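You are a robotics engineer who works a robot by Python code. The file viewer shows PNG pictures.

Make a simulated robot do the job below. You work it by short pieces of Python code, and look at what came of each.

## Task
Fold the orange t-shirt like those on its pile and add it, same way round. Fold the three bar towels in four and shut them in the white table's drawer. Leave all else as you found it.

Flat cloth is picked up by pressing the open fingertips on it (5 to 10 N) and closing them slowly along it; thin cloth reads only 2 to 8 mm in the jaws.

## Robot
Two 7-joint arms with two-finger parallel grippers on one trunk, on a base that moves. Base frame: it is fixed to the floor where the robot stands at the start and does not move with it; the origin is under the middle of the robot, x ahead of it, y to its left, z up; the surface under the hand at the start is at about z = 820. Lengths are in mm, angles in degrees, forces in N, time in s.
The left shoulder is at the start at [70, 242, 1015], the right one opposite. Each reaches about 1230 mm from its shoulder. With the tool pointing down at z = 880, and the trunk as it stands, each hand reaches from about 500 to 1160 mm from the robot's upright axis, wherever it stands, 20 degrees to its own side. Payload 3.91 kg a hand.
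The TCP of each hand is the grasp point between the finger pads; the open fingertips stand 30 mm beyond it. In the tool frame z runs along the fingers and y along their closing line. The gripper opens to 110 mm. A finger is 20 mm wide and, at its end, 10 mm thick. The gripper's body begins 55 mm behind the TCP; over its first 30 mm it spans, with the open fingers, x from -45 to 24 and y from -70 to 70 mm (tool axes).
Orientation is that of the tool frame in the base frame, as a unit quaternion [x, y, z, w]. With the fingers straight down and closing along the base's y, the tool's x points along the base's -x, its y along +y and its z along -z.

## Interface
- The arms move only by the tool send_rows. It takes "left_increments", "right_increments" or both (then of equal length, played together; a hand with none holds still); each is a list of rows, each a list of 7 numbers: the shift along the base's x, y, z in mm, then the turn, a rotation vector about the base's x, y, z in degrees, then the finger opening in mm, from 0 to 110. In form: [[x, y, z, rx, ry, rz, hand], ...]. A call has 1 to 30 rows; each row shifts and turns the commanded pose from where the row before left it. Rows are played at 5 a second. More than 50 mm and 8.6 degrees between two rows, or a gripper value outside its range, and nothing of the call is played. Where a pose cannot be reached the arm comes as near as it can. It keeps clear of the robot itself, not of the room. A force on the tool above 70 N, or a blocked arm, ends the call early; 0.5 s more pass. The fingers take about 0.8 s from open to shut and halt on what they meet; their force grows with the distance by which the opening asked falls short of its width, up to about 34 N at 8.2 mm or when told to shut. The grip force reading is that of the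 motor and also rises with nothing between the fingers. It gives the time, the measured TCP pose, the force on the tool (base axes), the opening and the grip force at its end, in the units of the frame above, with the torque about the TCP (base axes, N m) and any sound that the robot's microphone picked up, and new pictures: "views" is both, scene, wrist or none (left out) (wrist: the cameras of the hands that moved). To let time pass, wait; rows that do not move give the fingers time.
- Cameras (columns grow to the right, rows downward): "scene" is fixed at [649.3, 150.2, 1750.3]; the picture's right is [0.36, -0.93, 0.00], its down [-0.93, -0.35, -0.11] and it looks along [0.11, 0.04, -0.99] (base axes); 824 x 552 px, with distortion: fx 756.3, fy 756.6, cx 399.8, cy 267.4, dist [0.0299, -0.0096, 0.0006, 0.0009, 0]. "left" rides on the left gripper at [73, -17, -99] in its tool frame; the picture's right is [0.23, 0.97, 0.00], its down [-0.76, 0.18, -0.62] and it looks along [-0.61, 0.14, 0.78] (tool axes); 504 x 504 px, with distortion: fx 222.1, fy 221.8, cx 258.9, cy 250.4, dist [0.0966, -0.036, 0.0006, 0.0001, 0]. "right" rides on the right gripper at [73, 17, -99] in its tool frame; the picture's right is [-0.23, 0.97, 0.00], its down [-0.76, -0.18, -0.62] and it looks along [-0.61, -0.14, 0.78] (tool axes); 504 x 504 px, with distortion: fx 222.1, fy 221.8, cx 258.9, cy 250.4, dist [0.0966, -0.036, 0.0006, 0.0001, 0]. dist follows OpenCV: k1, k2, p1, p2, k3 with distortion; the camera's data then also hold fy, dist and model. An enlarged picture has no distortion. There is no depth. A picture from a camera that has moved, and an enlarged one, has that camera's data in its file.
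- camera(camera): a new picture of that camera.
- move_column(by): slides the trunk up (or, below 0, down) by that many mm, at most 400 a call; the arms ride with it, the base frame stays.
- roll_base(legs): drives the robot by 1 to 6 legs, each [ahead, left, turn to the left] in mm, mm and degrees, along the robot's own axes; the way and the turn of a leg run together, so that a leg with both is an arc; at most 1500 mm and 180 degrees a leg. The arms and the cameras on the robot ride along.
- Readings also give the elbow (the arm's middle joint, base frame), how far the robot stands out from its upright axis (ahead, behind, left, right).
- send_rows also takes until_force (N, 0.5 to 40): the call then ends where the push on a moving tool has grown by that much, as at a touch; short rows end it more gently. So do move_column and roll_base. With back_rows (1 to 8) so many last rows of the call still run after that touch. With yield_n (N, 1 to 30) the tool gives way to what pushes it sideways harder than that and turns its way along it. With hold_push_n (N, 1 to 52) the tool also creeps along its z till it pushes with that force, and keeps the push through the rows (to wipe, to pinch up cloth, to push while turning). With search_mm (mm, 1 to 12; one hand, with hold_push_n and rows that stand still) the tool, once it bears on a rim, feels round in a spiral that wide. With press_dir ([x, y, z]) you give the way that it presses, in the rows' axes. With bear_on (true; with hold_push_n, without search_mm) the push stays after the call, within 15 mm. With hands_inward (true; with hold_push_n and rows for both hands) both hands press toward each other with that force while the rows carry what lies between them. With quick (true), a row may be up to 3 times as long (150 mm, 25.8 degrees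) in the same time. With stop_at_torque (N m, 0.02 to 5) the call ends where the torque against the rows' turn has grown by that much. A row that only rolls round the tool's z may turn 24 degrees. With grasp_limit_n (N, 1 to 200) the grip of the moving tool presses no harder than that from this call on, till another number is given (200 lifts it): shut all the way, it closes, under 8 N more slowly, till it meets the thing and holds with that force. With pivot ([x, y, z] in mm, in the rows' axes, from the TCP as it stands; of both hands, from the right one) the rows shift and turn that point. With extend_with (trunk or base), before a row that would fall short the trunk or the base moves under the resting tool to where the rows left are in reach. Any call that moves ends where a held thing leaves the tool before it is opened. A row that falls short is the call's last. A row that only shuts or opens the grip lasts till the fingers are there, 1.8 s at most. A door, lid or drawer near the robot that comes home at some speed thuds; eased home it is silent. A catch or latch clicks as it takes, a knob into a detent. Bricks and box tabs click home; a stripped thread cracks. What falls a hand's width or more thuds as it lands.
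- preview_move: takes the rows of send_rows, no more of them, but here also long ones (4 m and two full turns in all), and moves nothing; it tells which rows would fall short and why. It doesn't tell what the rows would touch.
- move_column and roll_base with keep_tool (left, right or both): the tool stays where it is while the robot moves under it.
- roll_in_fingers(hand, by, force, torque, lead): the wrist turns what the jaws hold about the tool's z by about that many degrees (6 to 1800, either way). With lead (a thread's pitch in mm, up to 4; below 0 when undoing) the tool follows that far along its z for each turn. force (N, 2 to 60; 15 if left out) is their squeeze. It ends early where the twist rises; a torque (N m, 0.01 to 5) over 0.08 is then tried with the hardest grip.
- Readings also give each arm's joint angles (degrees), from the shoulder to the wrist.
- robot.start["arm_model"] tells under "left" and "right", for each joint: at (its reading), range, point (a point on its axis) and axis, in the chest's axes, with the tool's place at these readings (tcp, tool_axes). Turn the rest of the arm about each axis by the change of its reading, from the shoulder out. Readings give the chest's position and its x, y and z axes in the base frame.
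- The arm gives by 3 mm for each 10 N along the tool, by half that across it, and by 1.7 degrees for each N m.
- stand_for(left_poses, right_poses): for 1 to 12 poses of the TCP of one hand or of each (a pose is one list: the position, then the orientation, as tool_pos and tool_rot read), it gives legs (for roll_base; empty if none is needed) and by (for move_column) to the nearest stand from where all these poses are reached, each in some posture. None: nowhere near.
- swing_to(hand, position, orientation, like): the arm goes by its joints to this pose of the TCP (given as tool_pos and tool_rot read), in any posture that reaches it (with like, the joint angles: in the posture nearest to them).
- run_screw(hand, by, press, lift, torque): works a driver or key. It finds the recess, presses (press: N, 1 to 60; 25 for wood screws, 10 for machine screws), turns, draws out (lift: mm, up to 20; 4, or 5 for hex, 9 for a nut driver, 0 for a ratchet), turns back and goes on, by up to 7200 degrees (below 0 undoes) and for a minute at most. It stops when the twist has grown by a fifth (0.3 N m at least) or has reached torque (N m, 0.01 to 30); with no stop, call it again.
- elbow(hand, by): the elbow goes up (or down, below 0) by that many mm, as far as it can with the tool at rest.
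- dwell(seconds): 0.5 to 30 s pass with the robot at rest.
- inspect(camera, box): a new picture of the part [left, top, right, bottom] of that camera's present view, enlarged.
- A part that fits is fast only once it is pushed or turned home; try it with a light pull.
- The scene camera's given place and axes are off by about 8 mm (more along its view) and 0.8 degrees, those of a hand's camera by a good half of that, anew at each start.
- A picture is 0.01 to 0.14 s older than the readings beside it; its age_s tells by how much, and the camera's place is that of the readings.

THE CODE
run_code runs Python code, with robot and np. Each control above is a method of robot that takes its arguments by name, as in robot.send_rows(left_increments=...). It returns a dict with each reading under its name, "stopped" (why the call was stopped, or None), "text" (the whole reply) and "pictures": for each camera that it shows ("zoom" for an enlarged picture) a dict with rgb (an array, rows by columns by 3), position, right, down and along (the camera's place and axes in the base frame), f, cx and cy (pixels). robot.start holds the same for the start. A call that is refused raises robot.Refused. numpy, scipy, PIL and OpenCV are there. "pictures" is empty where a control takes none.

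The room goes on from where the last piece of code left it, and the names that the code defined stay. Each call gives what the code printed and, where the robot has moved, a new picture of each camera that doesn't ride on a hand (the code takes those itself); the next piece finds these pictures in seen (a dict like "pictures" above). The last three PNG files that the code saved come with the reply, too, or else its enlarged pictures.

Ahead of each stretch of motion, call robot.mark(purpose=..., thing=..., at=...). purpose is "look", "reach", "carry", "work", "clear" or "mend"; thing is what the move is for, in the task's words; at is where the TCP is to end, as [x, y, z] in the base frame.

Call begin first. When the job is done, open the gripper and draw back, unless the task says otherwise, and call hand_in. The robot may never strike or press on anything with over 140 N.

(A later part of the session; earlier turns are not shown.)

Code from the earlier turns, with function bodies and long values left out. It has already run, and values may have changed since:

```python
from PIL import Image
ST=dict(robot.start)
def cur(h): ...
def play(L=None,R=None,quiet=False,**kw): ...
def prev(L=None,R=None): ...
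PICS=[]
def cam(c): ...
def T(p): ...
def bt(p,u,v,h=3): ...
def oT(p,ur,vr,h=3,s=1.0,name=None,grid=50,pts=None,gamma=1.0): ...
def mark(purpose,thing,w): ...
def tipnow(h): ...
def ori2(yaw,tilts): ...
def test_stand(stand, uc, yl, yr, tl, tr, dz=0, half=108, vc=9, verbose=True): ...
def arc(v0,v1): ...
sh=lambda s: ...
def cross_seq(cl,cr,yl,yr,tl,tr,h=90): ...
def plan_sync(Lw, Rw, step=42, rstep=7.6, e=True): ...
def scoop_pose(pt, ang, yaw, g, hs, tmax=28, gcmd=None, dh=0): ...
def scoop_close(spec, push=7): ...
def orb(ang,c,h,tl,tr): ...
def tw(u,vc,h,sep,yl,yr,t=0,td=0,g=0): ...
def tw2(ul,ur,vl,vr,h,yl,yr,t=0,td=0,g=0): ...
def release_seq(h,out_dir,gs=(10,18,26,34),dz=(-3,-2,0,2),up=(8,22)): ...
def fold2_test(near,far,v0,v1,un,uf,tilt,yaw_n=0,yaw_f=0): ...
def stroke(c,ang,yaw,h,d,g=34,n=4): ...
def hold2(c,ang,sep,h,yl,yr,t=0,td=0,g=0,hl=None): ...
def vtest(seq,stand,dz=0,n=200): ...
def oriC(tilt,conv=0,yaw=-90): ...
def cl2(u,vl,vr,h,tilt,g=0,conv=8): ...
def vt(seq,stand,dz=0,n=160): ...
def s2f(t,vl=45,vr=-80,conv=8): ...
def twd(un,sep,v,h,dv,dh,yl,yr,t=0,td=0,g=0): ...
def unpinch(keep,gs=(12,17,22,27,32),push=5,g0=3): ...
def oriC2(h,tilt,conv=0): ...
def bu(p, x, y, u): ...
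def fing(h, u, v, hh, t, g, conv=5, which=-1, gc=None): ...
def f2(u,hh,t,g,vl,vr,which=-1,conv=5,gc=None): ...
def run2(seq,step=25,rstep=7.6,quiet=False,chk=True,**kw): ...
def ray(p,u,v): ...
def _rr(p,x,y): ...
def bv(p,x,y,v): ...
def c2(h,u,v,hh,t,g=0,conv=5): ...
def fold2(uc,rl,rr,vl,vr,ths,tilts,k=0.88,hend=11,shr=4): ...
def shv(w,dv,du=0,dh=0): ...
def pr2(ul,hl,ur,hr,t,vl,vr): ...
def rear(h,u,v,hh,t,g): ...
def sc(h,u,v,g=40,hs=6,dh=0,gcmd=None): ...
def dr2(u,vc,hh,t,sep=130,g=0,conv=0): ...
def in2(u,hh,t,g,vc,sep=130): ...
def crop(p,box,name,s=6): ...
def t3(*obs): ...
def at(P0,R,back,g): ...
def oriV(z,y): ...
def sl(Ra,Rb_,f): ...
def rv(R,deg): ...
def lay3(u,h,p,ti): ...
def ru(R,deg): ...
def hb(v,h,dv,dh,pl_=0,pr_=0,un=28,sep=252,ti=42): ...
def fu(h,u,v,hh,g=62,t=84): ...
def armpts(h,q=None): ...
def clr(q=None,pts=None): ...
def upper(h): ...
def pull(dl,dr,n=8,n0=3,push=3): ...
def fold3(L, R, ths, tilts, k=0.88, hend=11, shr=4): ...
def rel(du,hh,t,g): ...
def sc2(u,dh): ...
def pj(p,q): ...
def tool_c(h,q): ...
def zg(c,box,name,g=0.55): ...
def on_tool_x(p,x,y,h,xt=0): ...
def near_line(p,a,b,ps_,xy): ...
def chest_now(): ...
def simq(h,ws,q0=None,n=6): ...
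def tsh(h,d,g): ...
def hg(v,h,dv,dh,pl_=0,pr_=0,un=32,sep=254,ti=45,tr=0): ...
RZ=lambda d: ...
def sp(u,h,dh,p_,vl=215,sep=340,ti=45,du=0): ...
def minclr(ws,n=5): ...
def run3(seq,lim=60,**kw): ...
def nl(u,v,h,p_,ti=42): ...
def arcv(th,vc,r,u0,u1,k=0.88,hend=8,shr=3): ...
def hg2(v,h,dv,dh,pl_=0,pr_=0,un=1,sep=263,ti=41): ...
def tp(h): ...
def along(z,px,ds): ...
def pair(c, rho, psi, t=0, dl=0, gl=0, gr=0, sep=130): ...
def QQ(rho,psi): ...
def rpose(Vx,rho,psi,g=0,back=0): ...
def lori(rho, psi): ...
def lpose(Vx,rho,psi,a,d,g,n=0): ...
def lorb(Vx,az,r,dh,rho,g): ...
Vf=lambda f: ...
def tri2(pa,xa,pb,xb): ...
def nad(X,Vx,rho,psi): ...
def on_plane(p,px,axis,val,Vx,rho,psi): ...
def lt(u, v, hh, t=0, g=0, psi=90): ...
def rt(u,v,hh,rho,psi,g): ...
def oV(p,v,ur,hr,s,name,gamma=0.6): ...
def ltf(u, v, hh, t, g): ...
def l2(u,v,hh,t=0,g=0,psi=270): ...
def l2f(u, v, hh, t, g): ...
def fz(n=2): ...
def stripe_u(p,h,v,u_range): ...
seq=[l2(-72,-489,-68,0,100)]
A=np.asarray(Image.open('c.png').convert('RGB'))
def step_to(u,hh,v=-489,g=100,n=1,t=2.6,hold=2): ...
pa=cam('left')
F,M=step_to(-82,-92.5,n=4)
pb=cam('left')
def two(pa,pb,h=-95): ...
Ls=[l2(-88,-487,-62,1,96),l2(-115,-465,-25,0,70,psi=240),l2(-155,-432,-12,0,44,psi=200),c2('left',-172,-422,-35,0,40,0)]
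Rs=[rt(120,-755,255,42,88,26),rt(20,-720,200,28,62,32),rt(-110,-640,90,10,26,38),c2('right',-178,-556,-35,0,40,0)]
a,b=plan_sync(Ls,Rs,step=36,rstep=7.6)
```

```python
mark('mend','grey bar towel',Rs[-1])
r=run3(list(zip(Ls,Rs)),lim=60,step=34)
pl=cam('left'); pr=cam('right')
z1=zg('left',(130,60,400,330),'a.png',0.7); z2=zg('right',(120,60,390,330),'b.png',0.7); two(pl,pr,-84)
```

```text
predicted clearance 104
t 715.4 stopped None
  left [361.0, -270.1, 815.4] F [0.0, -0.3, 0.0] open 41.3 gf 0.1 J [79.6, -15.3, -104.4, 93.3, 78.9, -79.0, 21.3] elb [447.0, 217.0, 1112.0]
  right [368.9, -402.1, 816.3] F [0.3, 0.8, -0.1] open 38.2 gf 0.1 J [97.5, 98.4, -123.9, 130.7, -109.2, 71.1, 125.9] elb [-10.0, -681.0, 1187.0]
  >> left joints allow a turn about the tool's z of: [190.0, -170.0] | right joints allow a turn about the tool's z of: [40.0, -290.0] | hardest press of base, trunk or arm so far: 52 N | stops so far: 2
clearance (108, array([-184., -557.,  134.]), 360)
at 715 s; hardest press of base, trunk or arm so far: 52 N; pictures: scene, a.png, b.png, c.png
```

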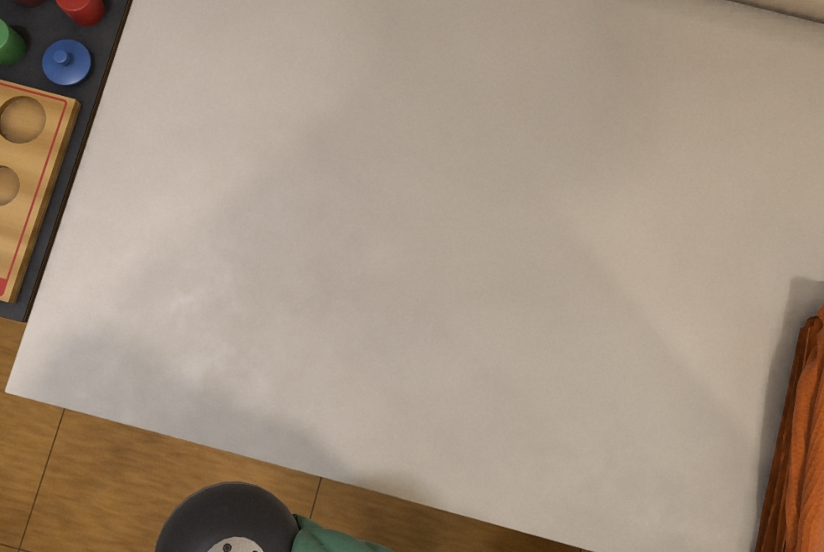

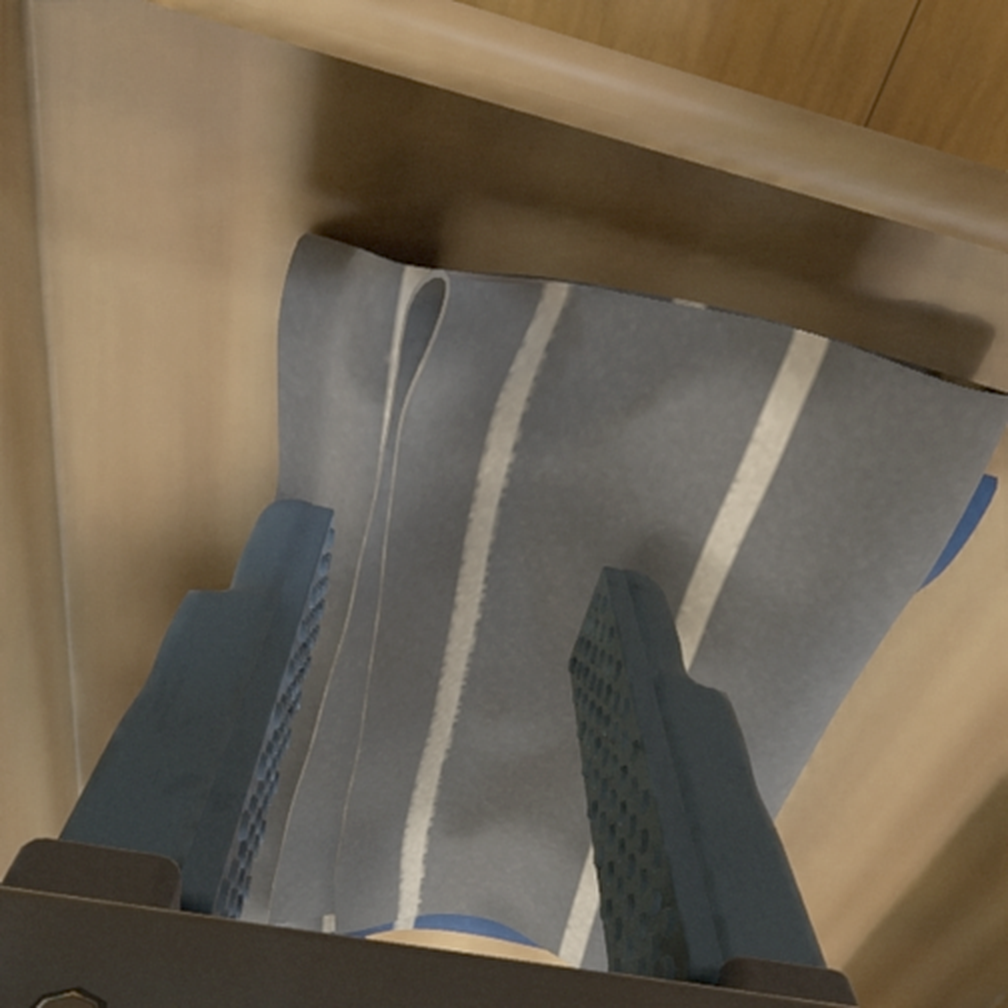

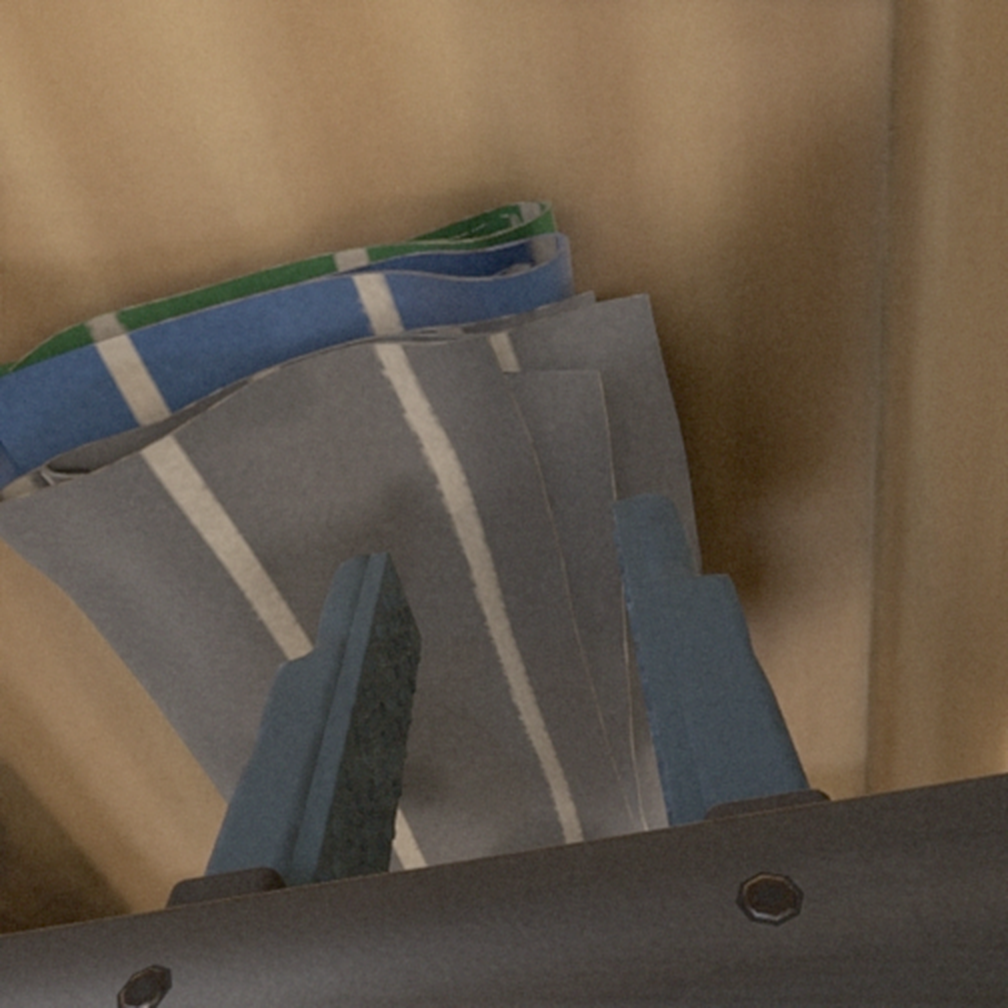

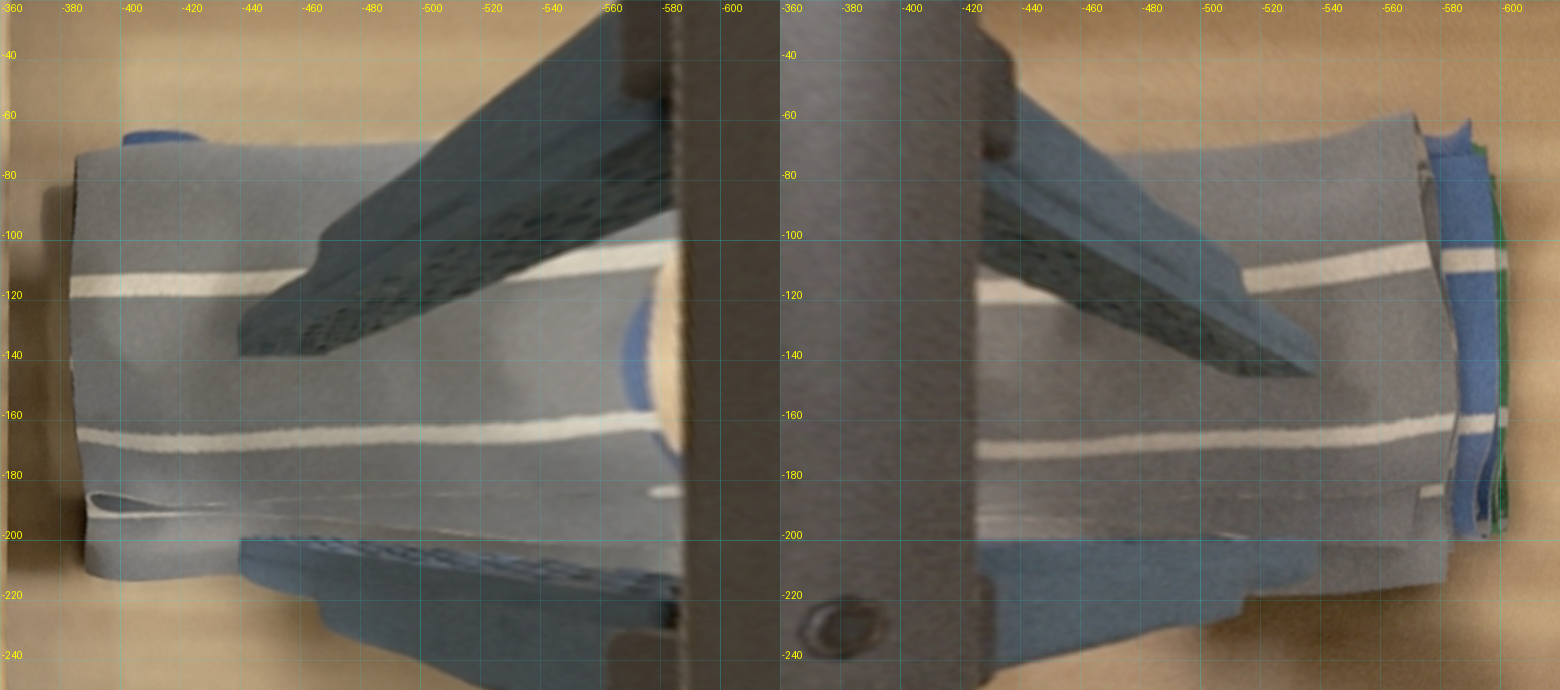

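```python
for nm,a,b in(('L2 corner',(268,921),(602,371)),('L2 stripe end',(328,917),(511,372)),('stripe2 R',(406,927),(389,345)),('stripe1 R',(572,960),(157,444))):
    X,e=tri2(z1,np.array(a)/2,z2,np.array(b)/2); print(nm,np.round(X,1),round(e,1))
pc=[p for p in PICS if p['name']=='left' and abs(T(p['tool'][0])[0]+120)<3][-1]
for nm,a,b in(('A loop',(440,277),(912,281)),('stripe2 L',(558,284),(837,339)),('L3 stripe L',(412,267),(893,243))):
    X,e=tri2(z1,np.array(a)/2,pc,np.array(b)/2); print(nm,np.round(X,1),round(e,1))
# hem lines: heights from the left view now and the earlier view from behind
def on_line(pA,ptsA,pB,ptsB,vs):
    for v in vs:
        best=None
        for h in np.arange(-105,-62,1.):
            f=lambda p,pts:(lambda Q:np.interp(-v,-Q[:,1],Q[:,0]))(np.array(sorted([bt(p,x/2,y/2,h) for x,y in pts],key=lambda q:-q[1])))
            a,b=f(pA,ptsA),f(pB,ptsB)
            if best is None or abs(a-b)<best[0]: best=(abs(a-b),h,a)
        print('  v',v,'h',best[1],'u',round(best[2],1),round(best[0],1))
print('stripe2'); on_line(z1,[(558,284),(520,365),(495,450),(473,560),(455,670),(433,760),(415,850),(406,927)],pc,[(200,195),(320,210),(420,237),(520,263),(620,283),(720,300),(837,339)],(-420,-450,-490,-520,-555))
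print('L1 hem'); on_line(z1,[(440,310),(404,420),(388,520),(376,640),(355,770),(335,900)],pc,[(168,91),(270,100),(400,132),(520,172),(640,205),(800,228),(880,262)],(-420,-450,-490,-520,-555))
print('L2 hem'); on_line(z1,[(408,330),(388,420),(368,530),(340,650),(300,780),(270,915)],pc,[(270,2),(380,45),(500,108),(620,160),(720,198),(820,232),(880,248)],(-420,-450,-490,-520,-550))
```

```text
L2 corner [-201.7 -572.   -73.8] 1.5
L2 stripe end [-184. -574.  -80.] 0.7
stripe2 R [-159.3 -582.8  -87.4] 2.0
stripe1 R [-105.6 -576.5  -79.9] 2.3
A loop [-183.9 -388.4  -76.4] 3.2
stripe2 L [-162.7 -387.4  -90.3] 1.6
L3 stripe L [-190.  -390.6  -89.4] 1.9
stripe2
  v -420 h -63.0 u -169.7 1.6
  v -450 h -77.0 u -167.0 0.0
  v -490 h -78.0 u -165.0 0.0
  v -520 h -85.0 u -163.4 0.0
  v -555 h -98.0 u -160.8 0.0
L1 hem
  v -420 h -86.0 u -187.4 0.1
  v -450 h -73.0 u -185.7 0.0
  v -490 h -72.0 u -184.2 0.0
  v -520 h -90.0 u -183.9 0.0
  v -555 h -93.0 u -183.1 0.0
L2 hem
  v -420 h -63.0 u -189.9 2.0
  v -450 h -97.0 u -191.4 1.6
  v -490 h -105.0 u -193.8 0.6
  v -520 h -105.0 u -197.2 0.5
  v -550 h -104.0 u -200.2 0.0
at 715 s; hardest press of base, trunk or arm so far: 52 N; pictures: none, as the robot has not moved
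```

```python
def of(h,uo,v,hh,g,t=0,conv=2,gc=None): return fing(h,uo,v,hh,t,g,conv,-1,gc)   # by the outer (near) finger's inner tip edge
vL,vR=-421,-543
seq=[(of('left',-194,vL,-74,35),of('right',-204,vR,-68,37))]
mark('mend','grey bar towel',seq[-1][1])
r=run3(seq,lim=40,step=16)
z1=zg('left',(150,110,380,340),'a.png',0.7); z2=zg('right',(140,110,370,340),'b.png',0.7)
```

```text
predicted clearance 71
t 716.9 stopped None
  left [356.5, -267.7, 775.8] F [-0.1, -0.2, 0.0] open 35.1 gf 0.1 J [76.9, -14.7, -106.8, 93.2, 74.8, -75.6, 21.5] elb [442.0, 223.0, 1087.0]
  right [360.8, -392.5, 781.5] F [0.2, 0.4, -0.2] open 38.2 gf 0.1 J [94.7, 96.7, -126.2, 129.6, -110.5, 65.1, 127.5] elb [3.0, -681.0, 1190.0]
  >> left joints allow a turn about the tool's z of: [190.0, -170.0] | right joints allow a turn about the tool's z of: [40.0, -300.0] | hardest press of base, trunk or arm so far: 52 N | stops so far: 2
clearance (74, array([-190., -551.,  100.]), 363)
at 717 s; hardest press of base, trunk or arm so far: 52 N; pictures: scene, a.png, b.png
```

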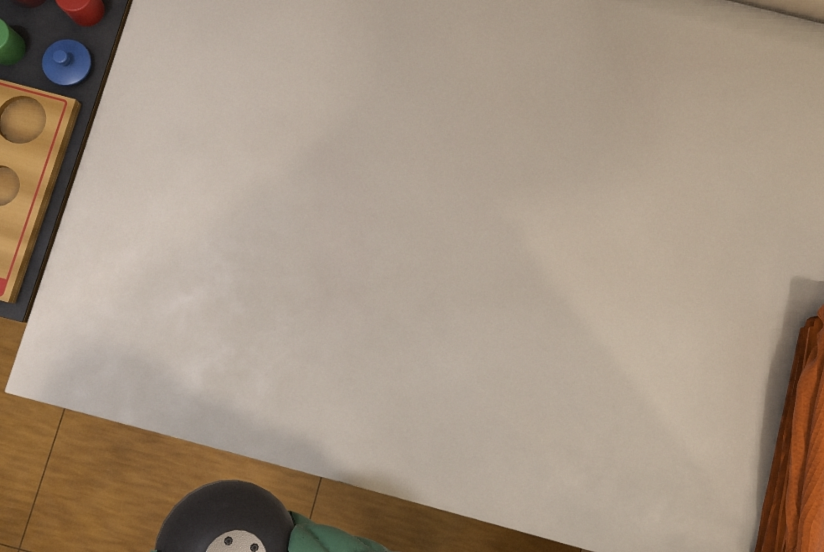

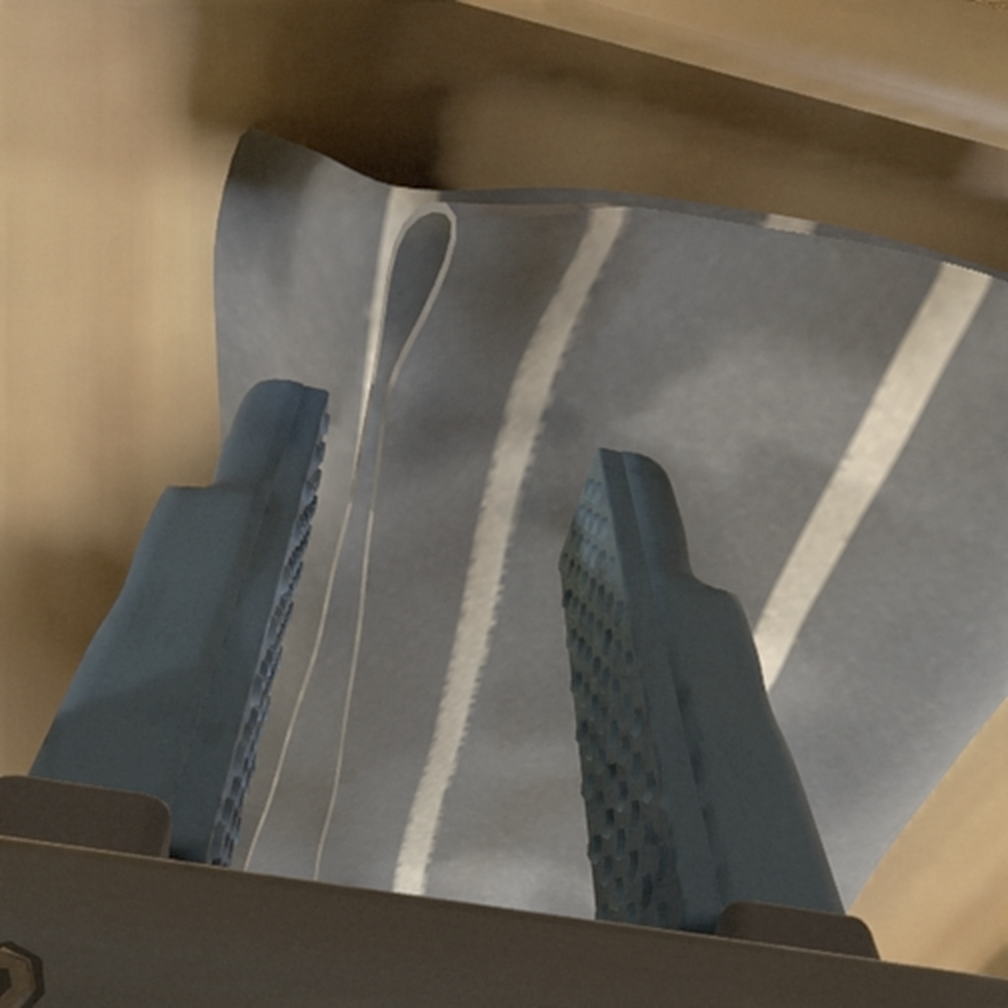

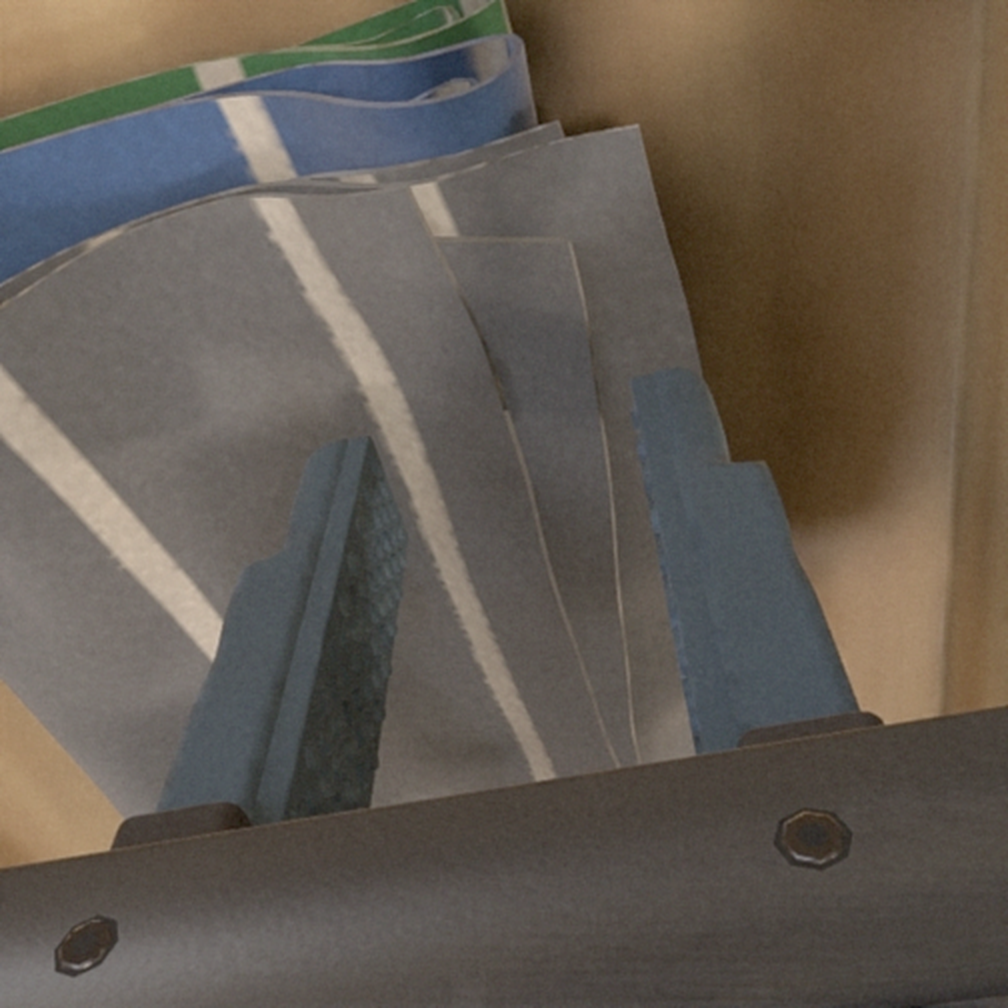

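```python
seq=[(of('left',-193,vL,-94,35),of('right',-202.5,vR,-87,37))]
r=run3(seq,lim=40,step=9)
z1=zg('left',(150,110,380,340),'a.png',0.7); z2=zg('right',(140,110,370,340),'b.png',0.7)
```

```text
predicted clearance 52
t 718.2 stopped None
  left [358.3, -267.3, 755.6] F [-0.2, -0.1, 0.2] open 35.1 gf 0.1 J [75.5, -14.7, -107.8, 91.9, 74.1, -74.5, 20.6] elb [439.0, 223.0, 1074.0]
  right [361.6, -392.1, 763.0] F [0.5, 0.4, -0.2] open 38.2 gf 0.2 J [88.1, 94.8, -122.5, 128.6, -111.9, 62.4, 128.5] elb [20.0, -680.0, 1195.0]
  >> left joints allow a turn about the tool's z of: [190.0, -170.0] | right joints allow a turn about the tool's z of: [40.0, -300.0] | hardest press of base, trunk or arm so far: 52 N | stops so far: 2
clearance (55, array([-189., -549.,   81.]), 368)
at 718 s; hardest press of base, trunk or arm so far: 52 N; pictures: scene, a.png, b.png
```

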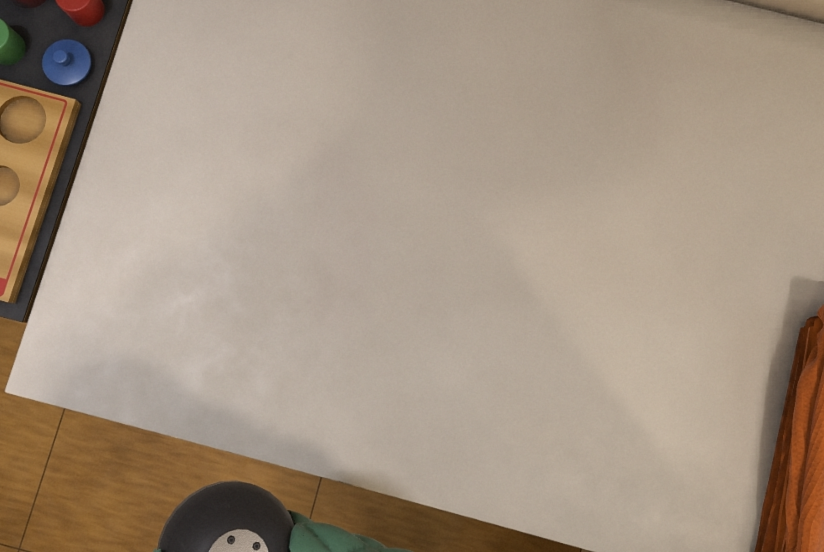

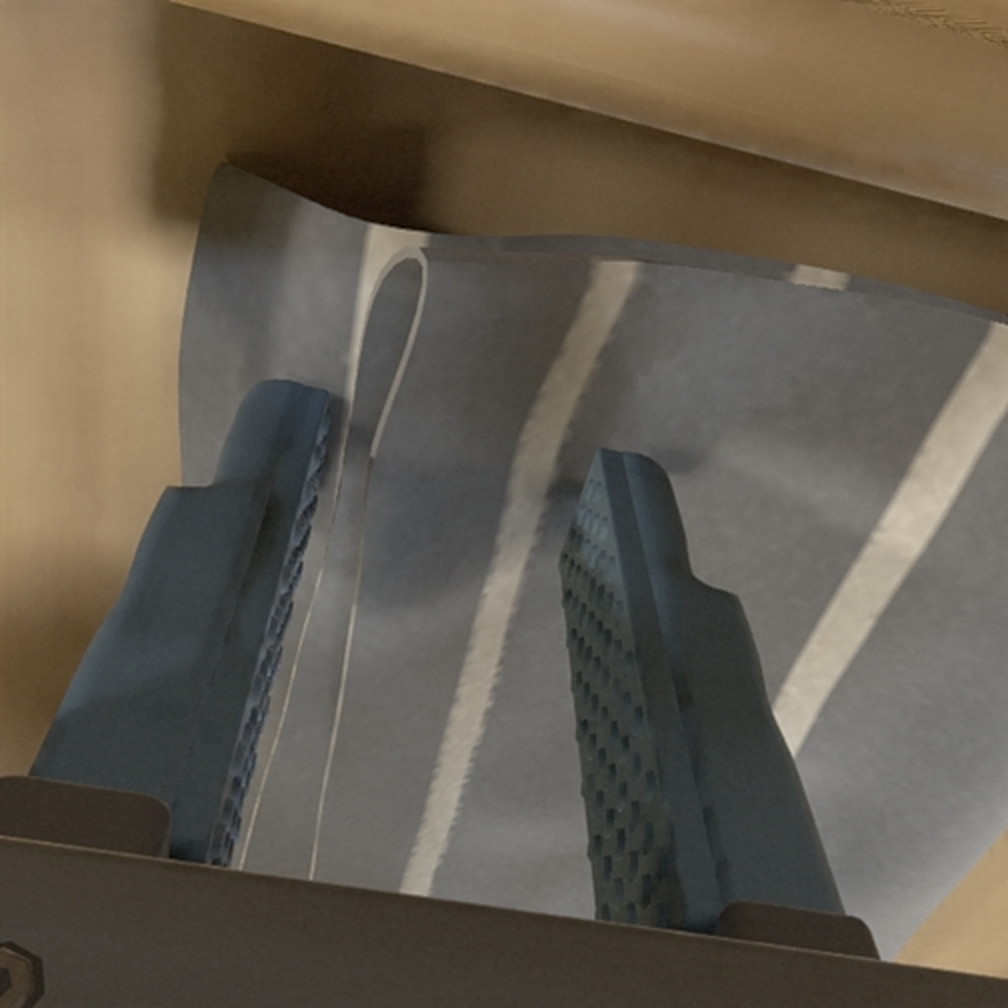

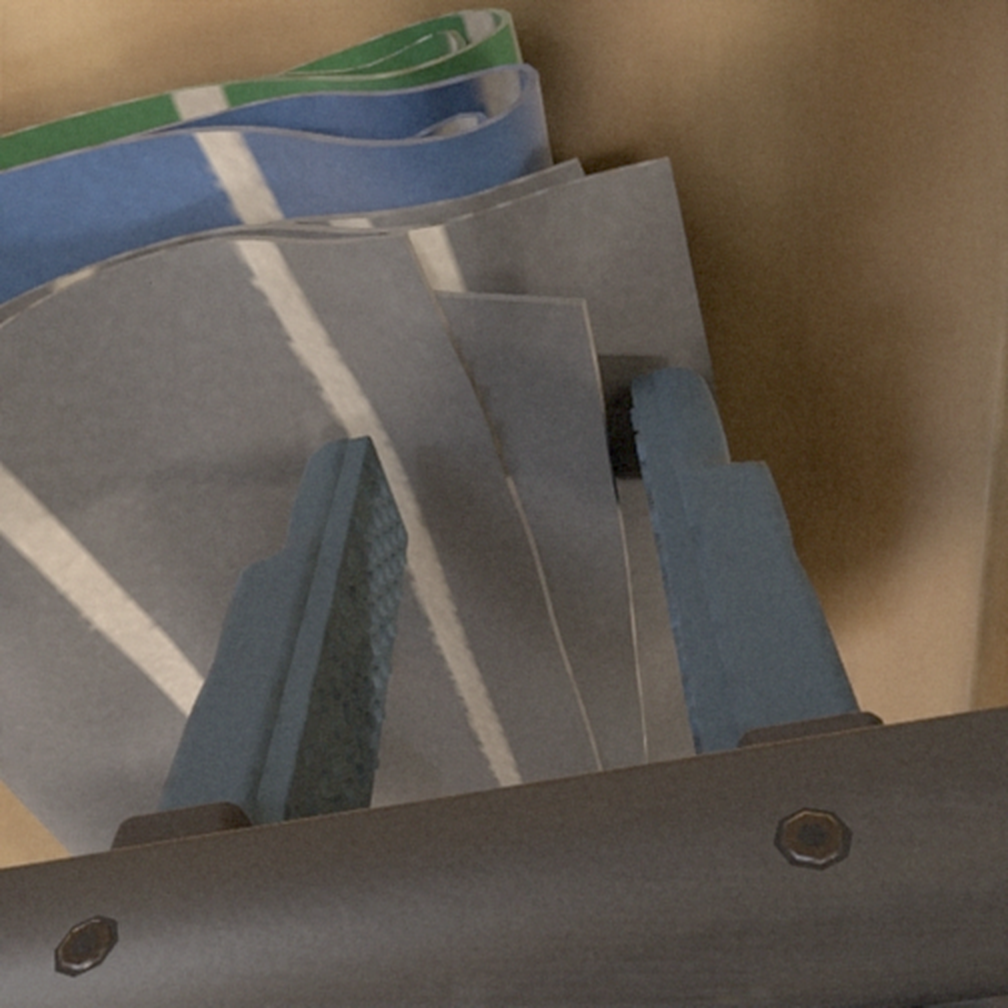

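```python
seq=[(of('left',-193,vL,-96,35),of('right',-202.5,vR,-96,37)),(of('left',-184,vL,-97,27),of('right',-193,vR,-96,28))]
r=run3(seq,lim=30,step=4)
z1=zg('left',(150,110,380,340),'a.png',0.7); z2=zg('right',(140,110,370,340),'b.png',0.7)
```

```text
predicted clearance 43
t 719.8 stopped None
  left [362.1, -267.4, 753.3] F [-0.7, -0.5, 0.2] open 25.7 gf 0.1 J [75.4, -14.8, -107.9, 91.4, 74.0, -74.6, 20.3] elb [439.0, 222.0, 1074.0]
  right [366.8, -391.7, 754.3] F [-0.1, 0.5, 0.0] open 28.1 gf 0.2 J [87.4, 93.7, -122.7, 127.5, -111.9, 61.4, 129.1] elb [31.0, -679.0, 1194.0]
  >> left joints allow a turn about the tool's z of: [190.0, -170.0] | right joints allow a turn about the tool's z of: [40.0, -300.0] | hardest press of base, trunk or arm so far: 52 N | stops so far: 2
clearance (46, array([-184., -550.,   72.]), 367)
at 720 s; hardest press of base, trunk or arm so far: 52 N; pictures: scene, a.png, b.png
```

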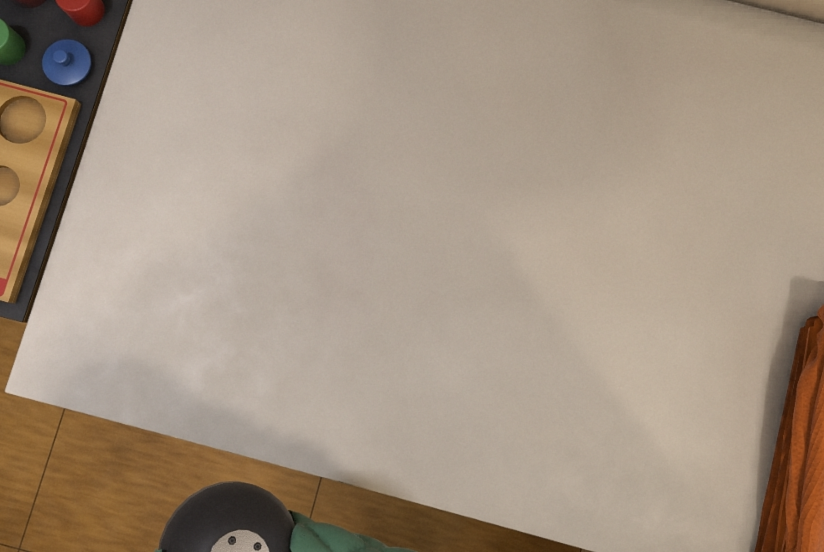

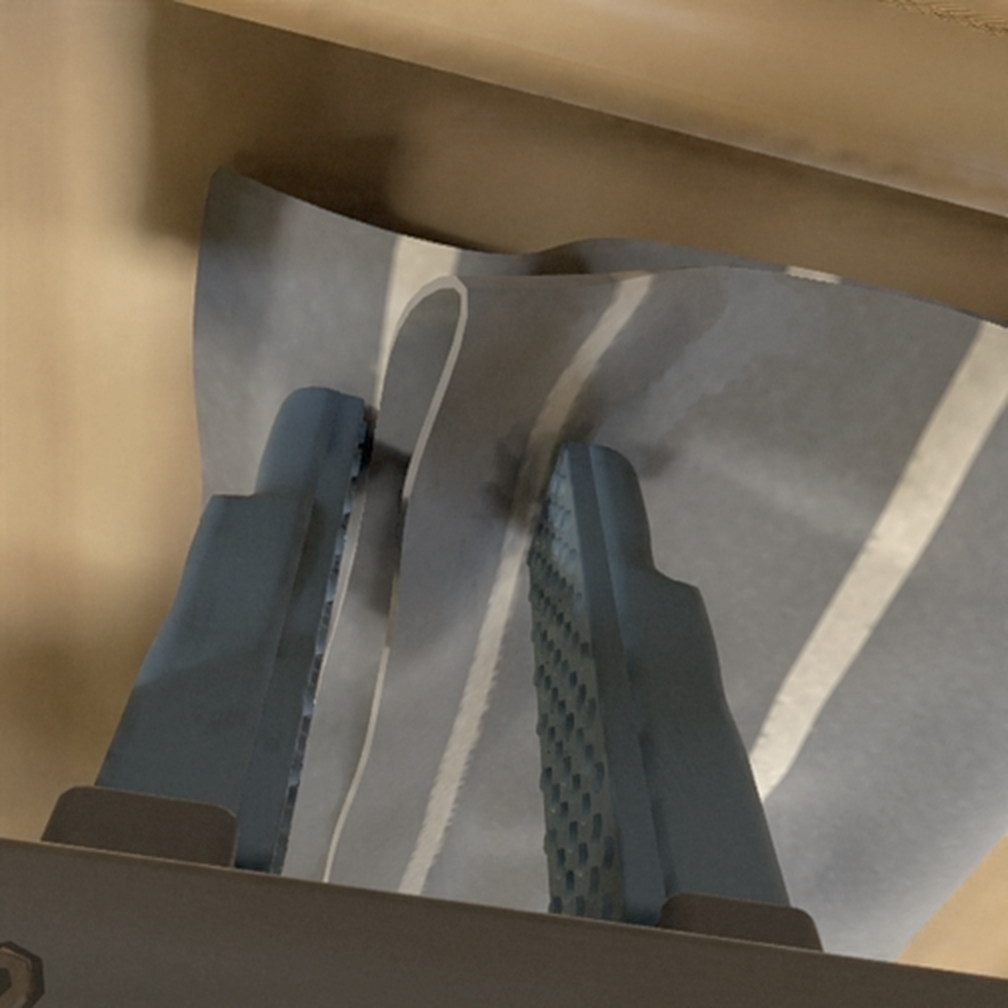

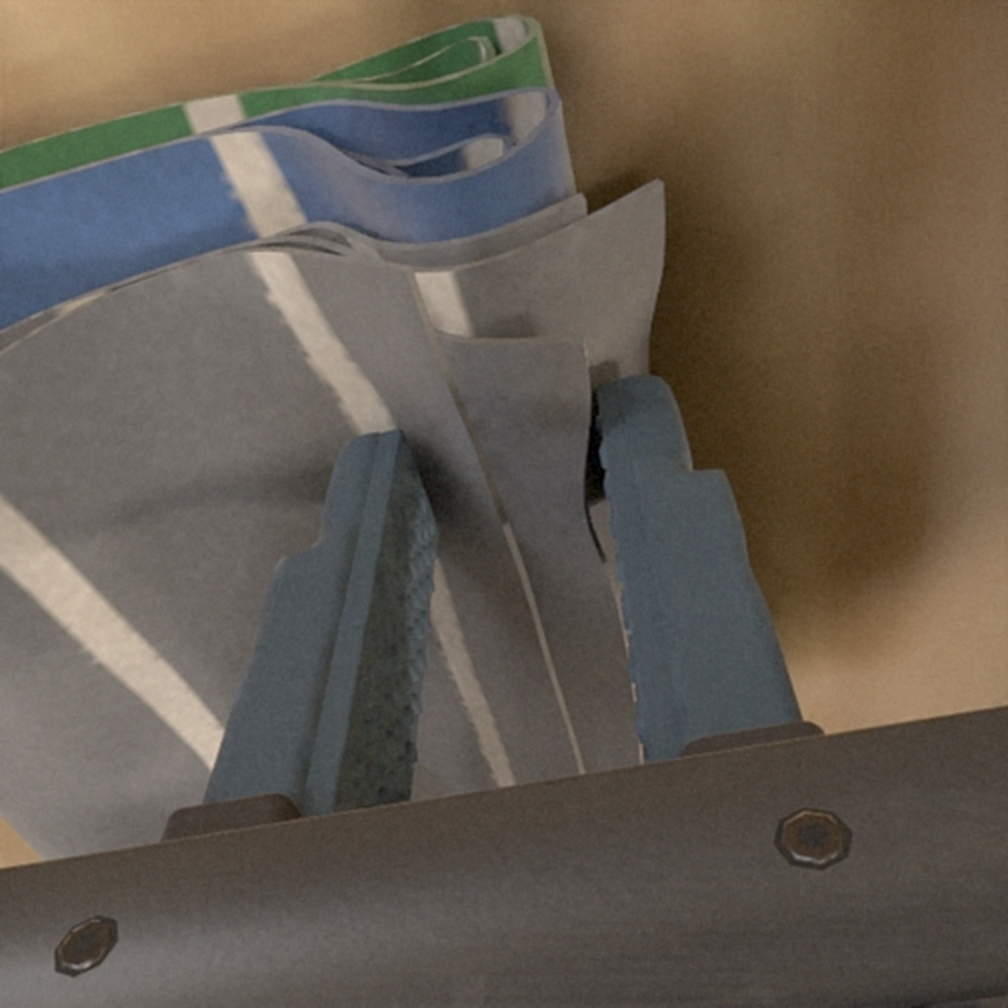

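```python
seq=[(of('left',-179,vL,-95,21),of('right',-188,vR,-93,23)),(of('left',-175,vL,-89,17),of('right',-183,vR,-85,19))]
r=run3(seq,lim=30,step=4)
z1=zg('left',(150,110,380,340),'a.png',0.7); z2=zg('right',(140,110,370,340),'b.png',0.7)
```

```text
predicted clearance 44
t 721.7 stopped None
  left [366.3, -266.9, 761.1] F [0.0, -0.4, -0.3] open 18.3 gf 0.0 J [76.4, -14.7, -107.8, 91.7, 74.5, -74.5, 20.3] elb [441.0, 223.0, 1082.0]
  right [372.6, -390.8, 764.5] F [0.2, 0.6, -0.4] open 19.5 gf 0.2 J [87.8, 93.8, -121.6, 127.7, -111.2, 62.5, 128.9] elb [30.0, -679.0, 1195.0]
  >> left joints allow a turn about the tool's z of: [190.0, -170.0] | right joints allow a turn about the tool's z of: [40.0, -300.0] | hardest press of base, trunk or arm so far: 52 N | stops so far: 2
clearance (56, array([-178., -550.,   82.]), 368)
at 722 s; hardest press of base, trunk or arm so far: 52 N; pictures: scene, a.png, b.png
```

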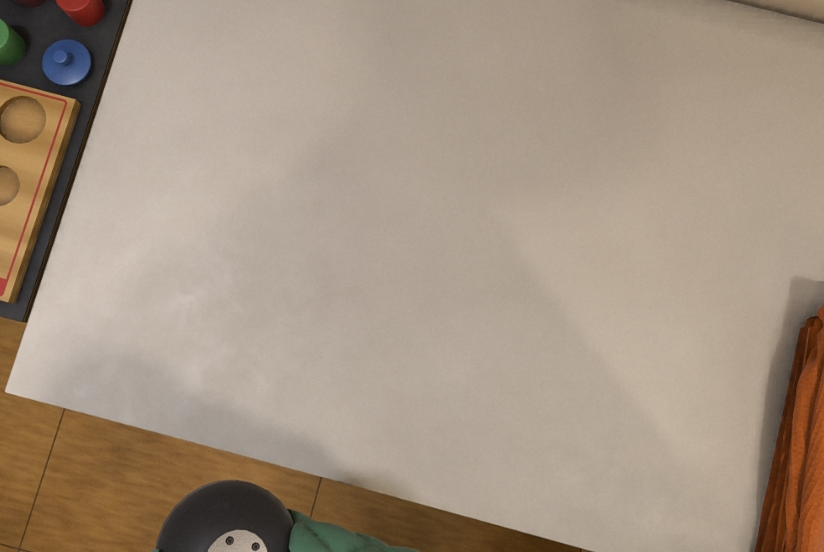

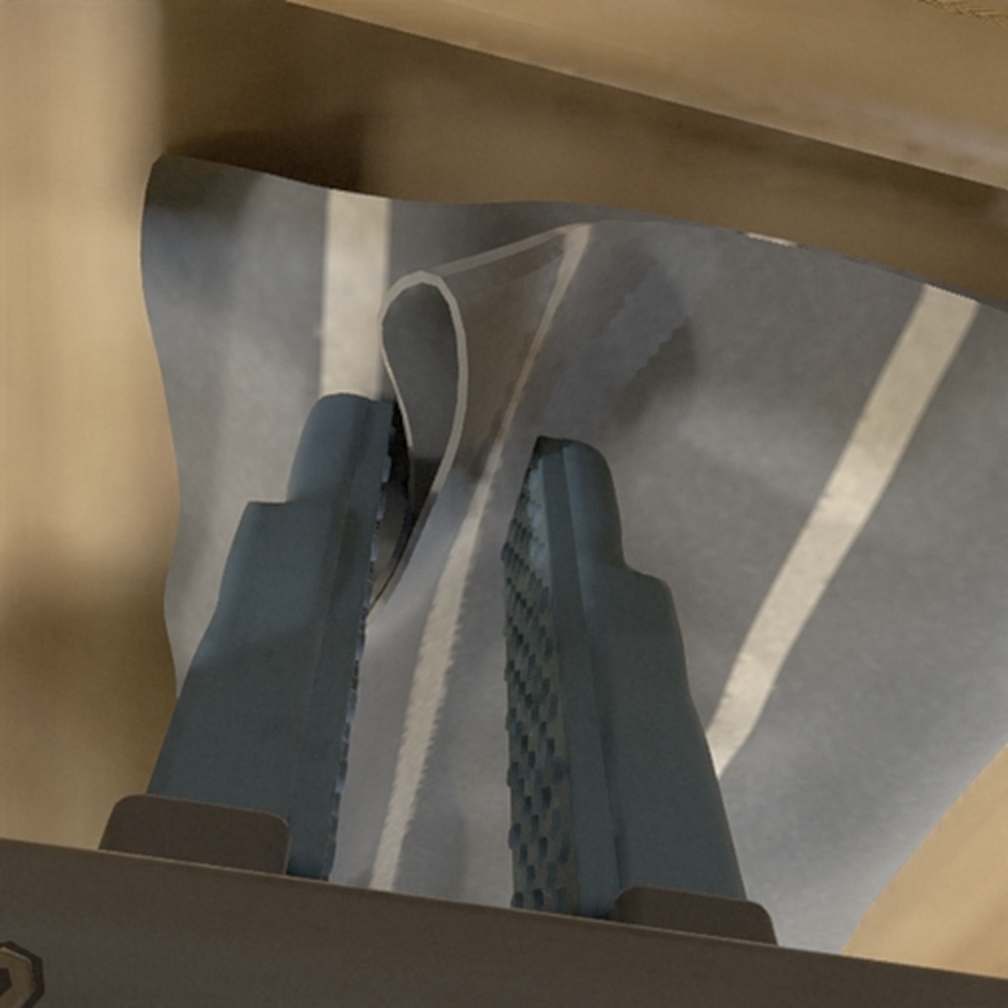

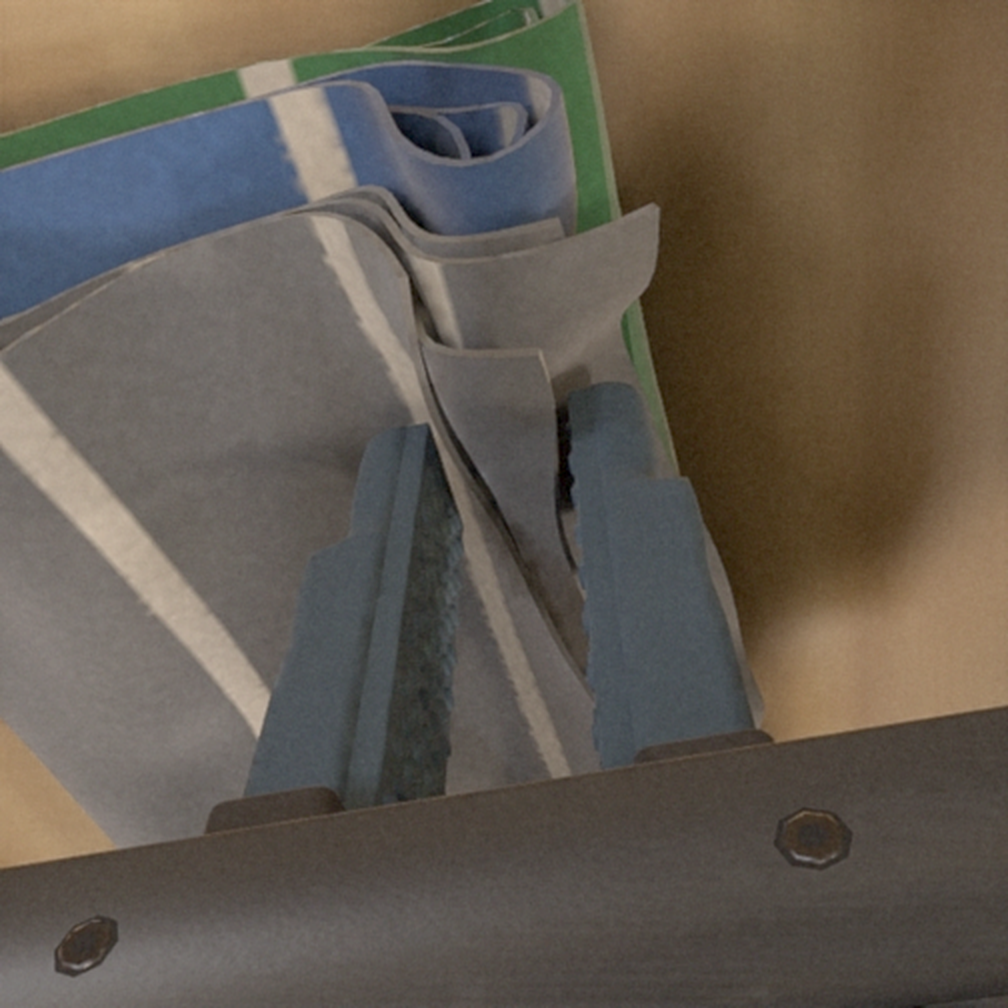

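```python
print('L2 corner',np.round(bv(z2,543/2,352/2,-571),1),'L1 corner',np.round(bv(z2,410/2,280/2,-582),1))
seq=[(of('left',-171,vL,-87,13),of('right',-184,vR,-79,19)),(of('left',-168,vL,-86,10),of('right',-184,vR,-74,19))]
r=run3(seq,lim=30,step=4)
z1=zg('left',(150,110,380,340),'a.png',0.7); z2=zg('right',(140,110,370,340),'b.png',0.7)
```

```text
L2 corner [-184.8 -571.   -61.4] L1 corner [-172.1 -582.   -63.4]
predicted clearance 55
t 723.3 stopped None
  left [370.3, -266.5, 763.5] F [0.1, -0.3, -0.2] open 10.5 gf 0.1 J [76.3, -14.4, -107.3, 91.3, 75.3, -74.6, 19.4] elb [442.0, 225.0, 1082.0]
  right [371.4, -390.9, 775.8] F [0.2, 0.5, -0.3] open 19.5 gf 0.0 J [88.1, 94.7, -120.5, 128.5, -110.4, 63.8, 127.8] elb [22.0, -680.0, 1196.0]
  >> left joints allow a turn about the tool's z of: [190.0, -170.0] | right joints allow a turn about the tool's z of: [40.0, -300.0] | hardest press of base, trunk or arm so far: 52 N | stops so far: 2
clearance (68, array([-180., -550.,   94.]), 369)
at 723 s; hardest press of base, trunk or arm so far: 52 N; pictures: scene, a.png, b.png
```

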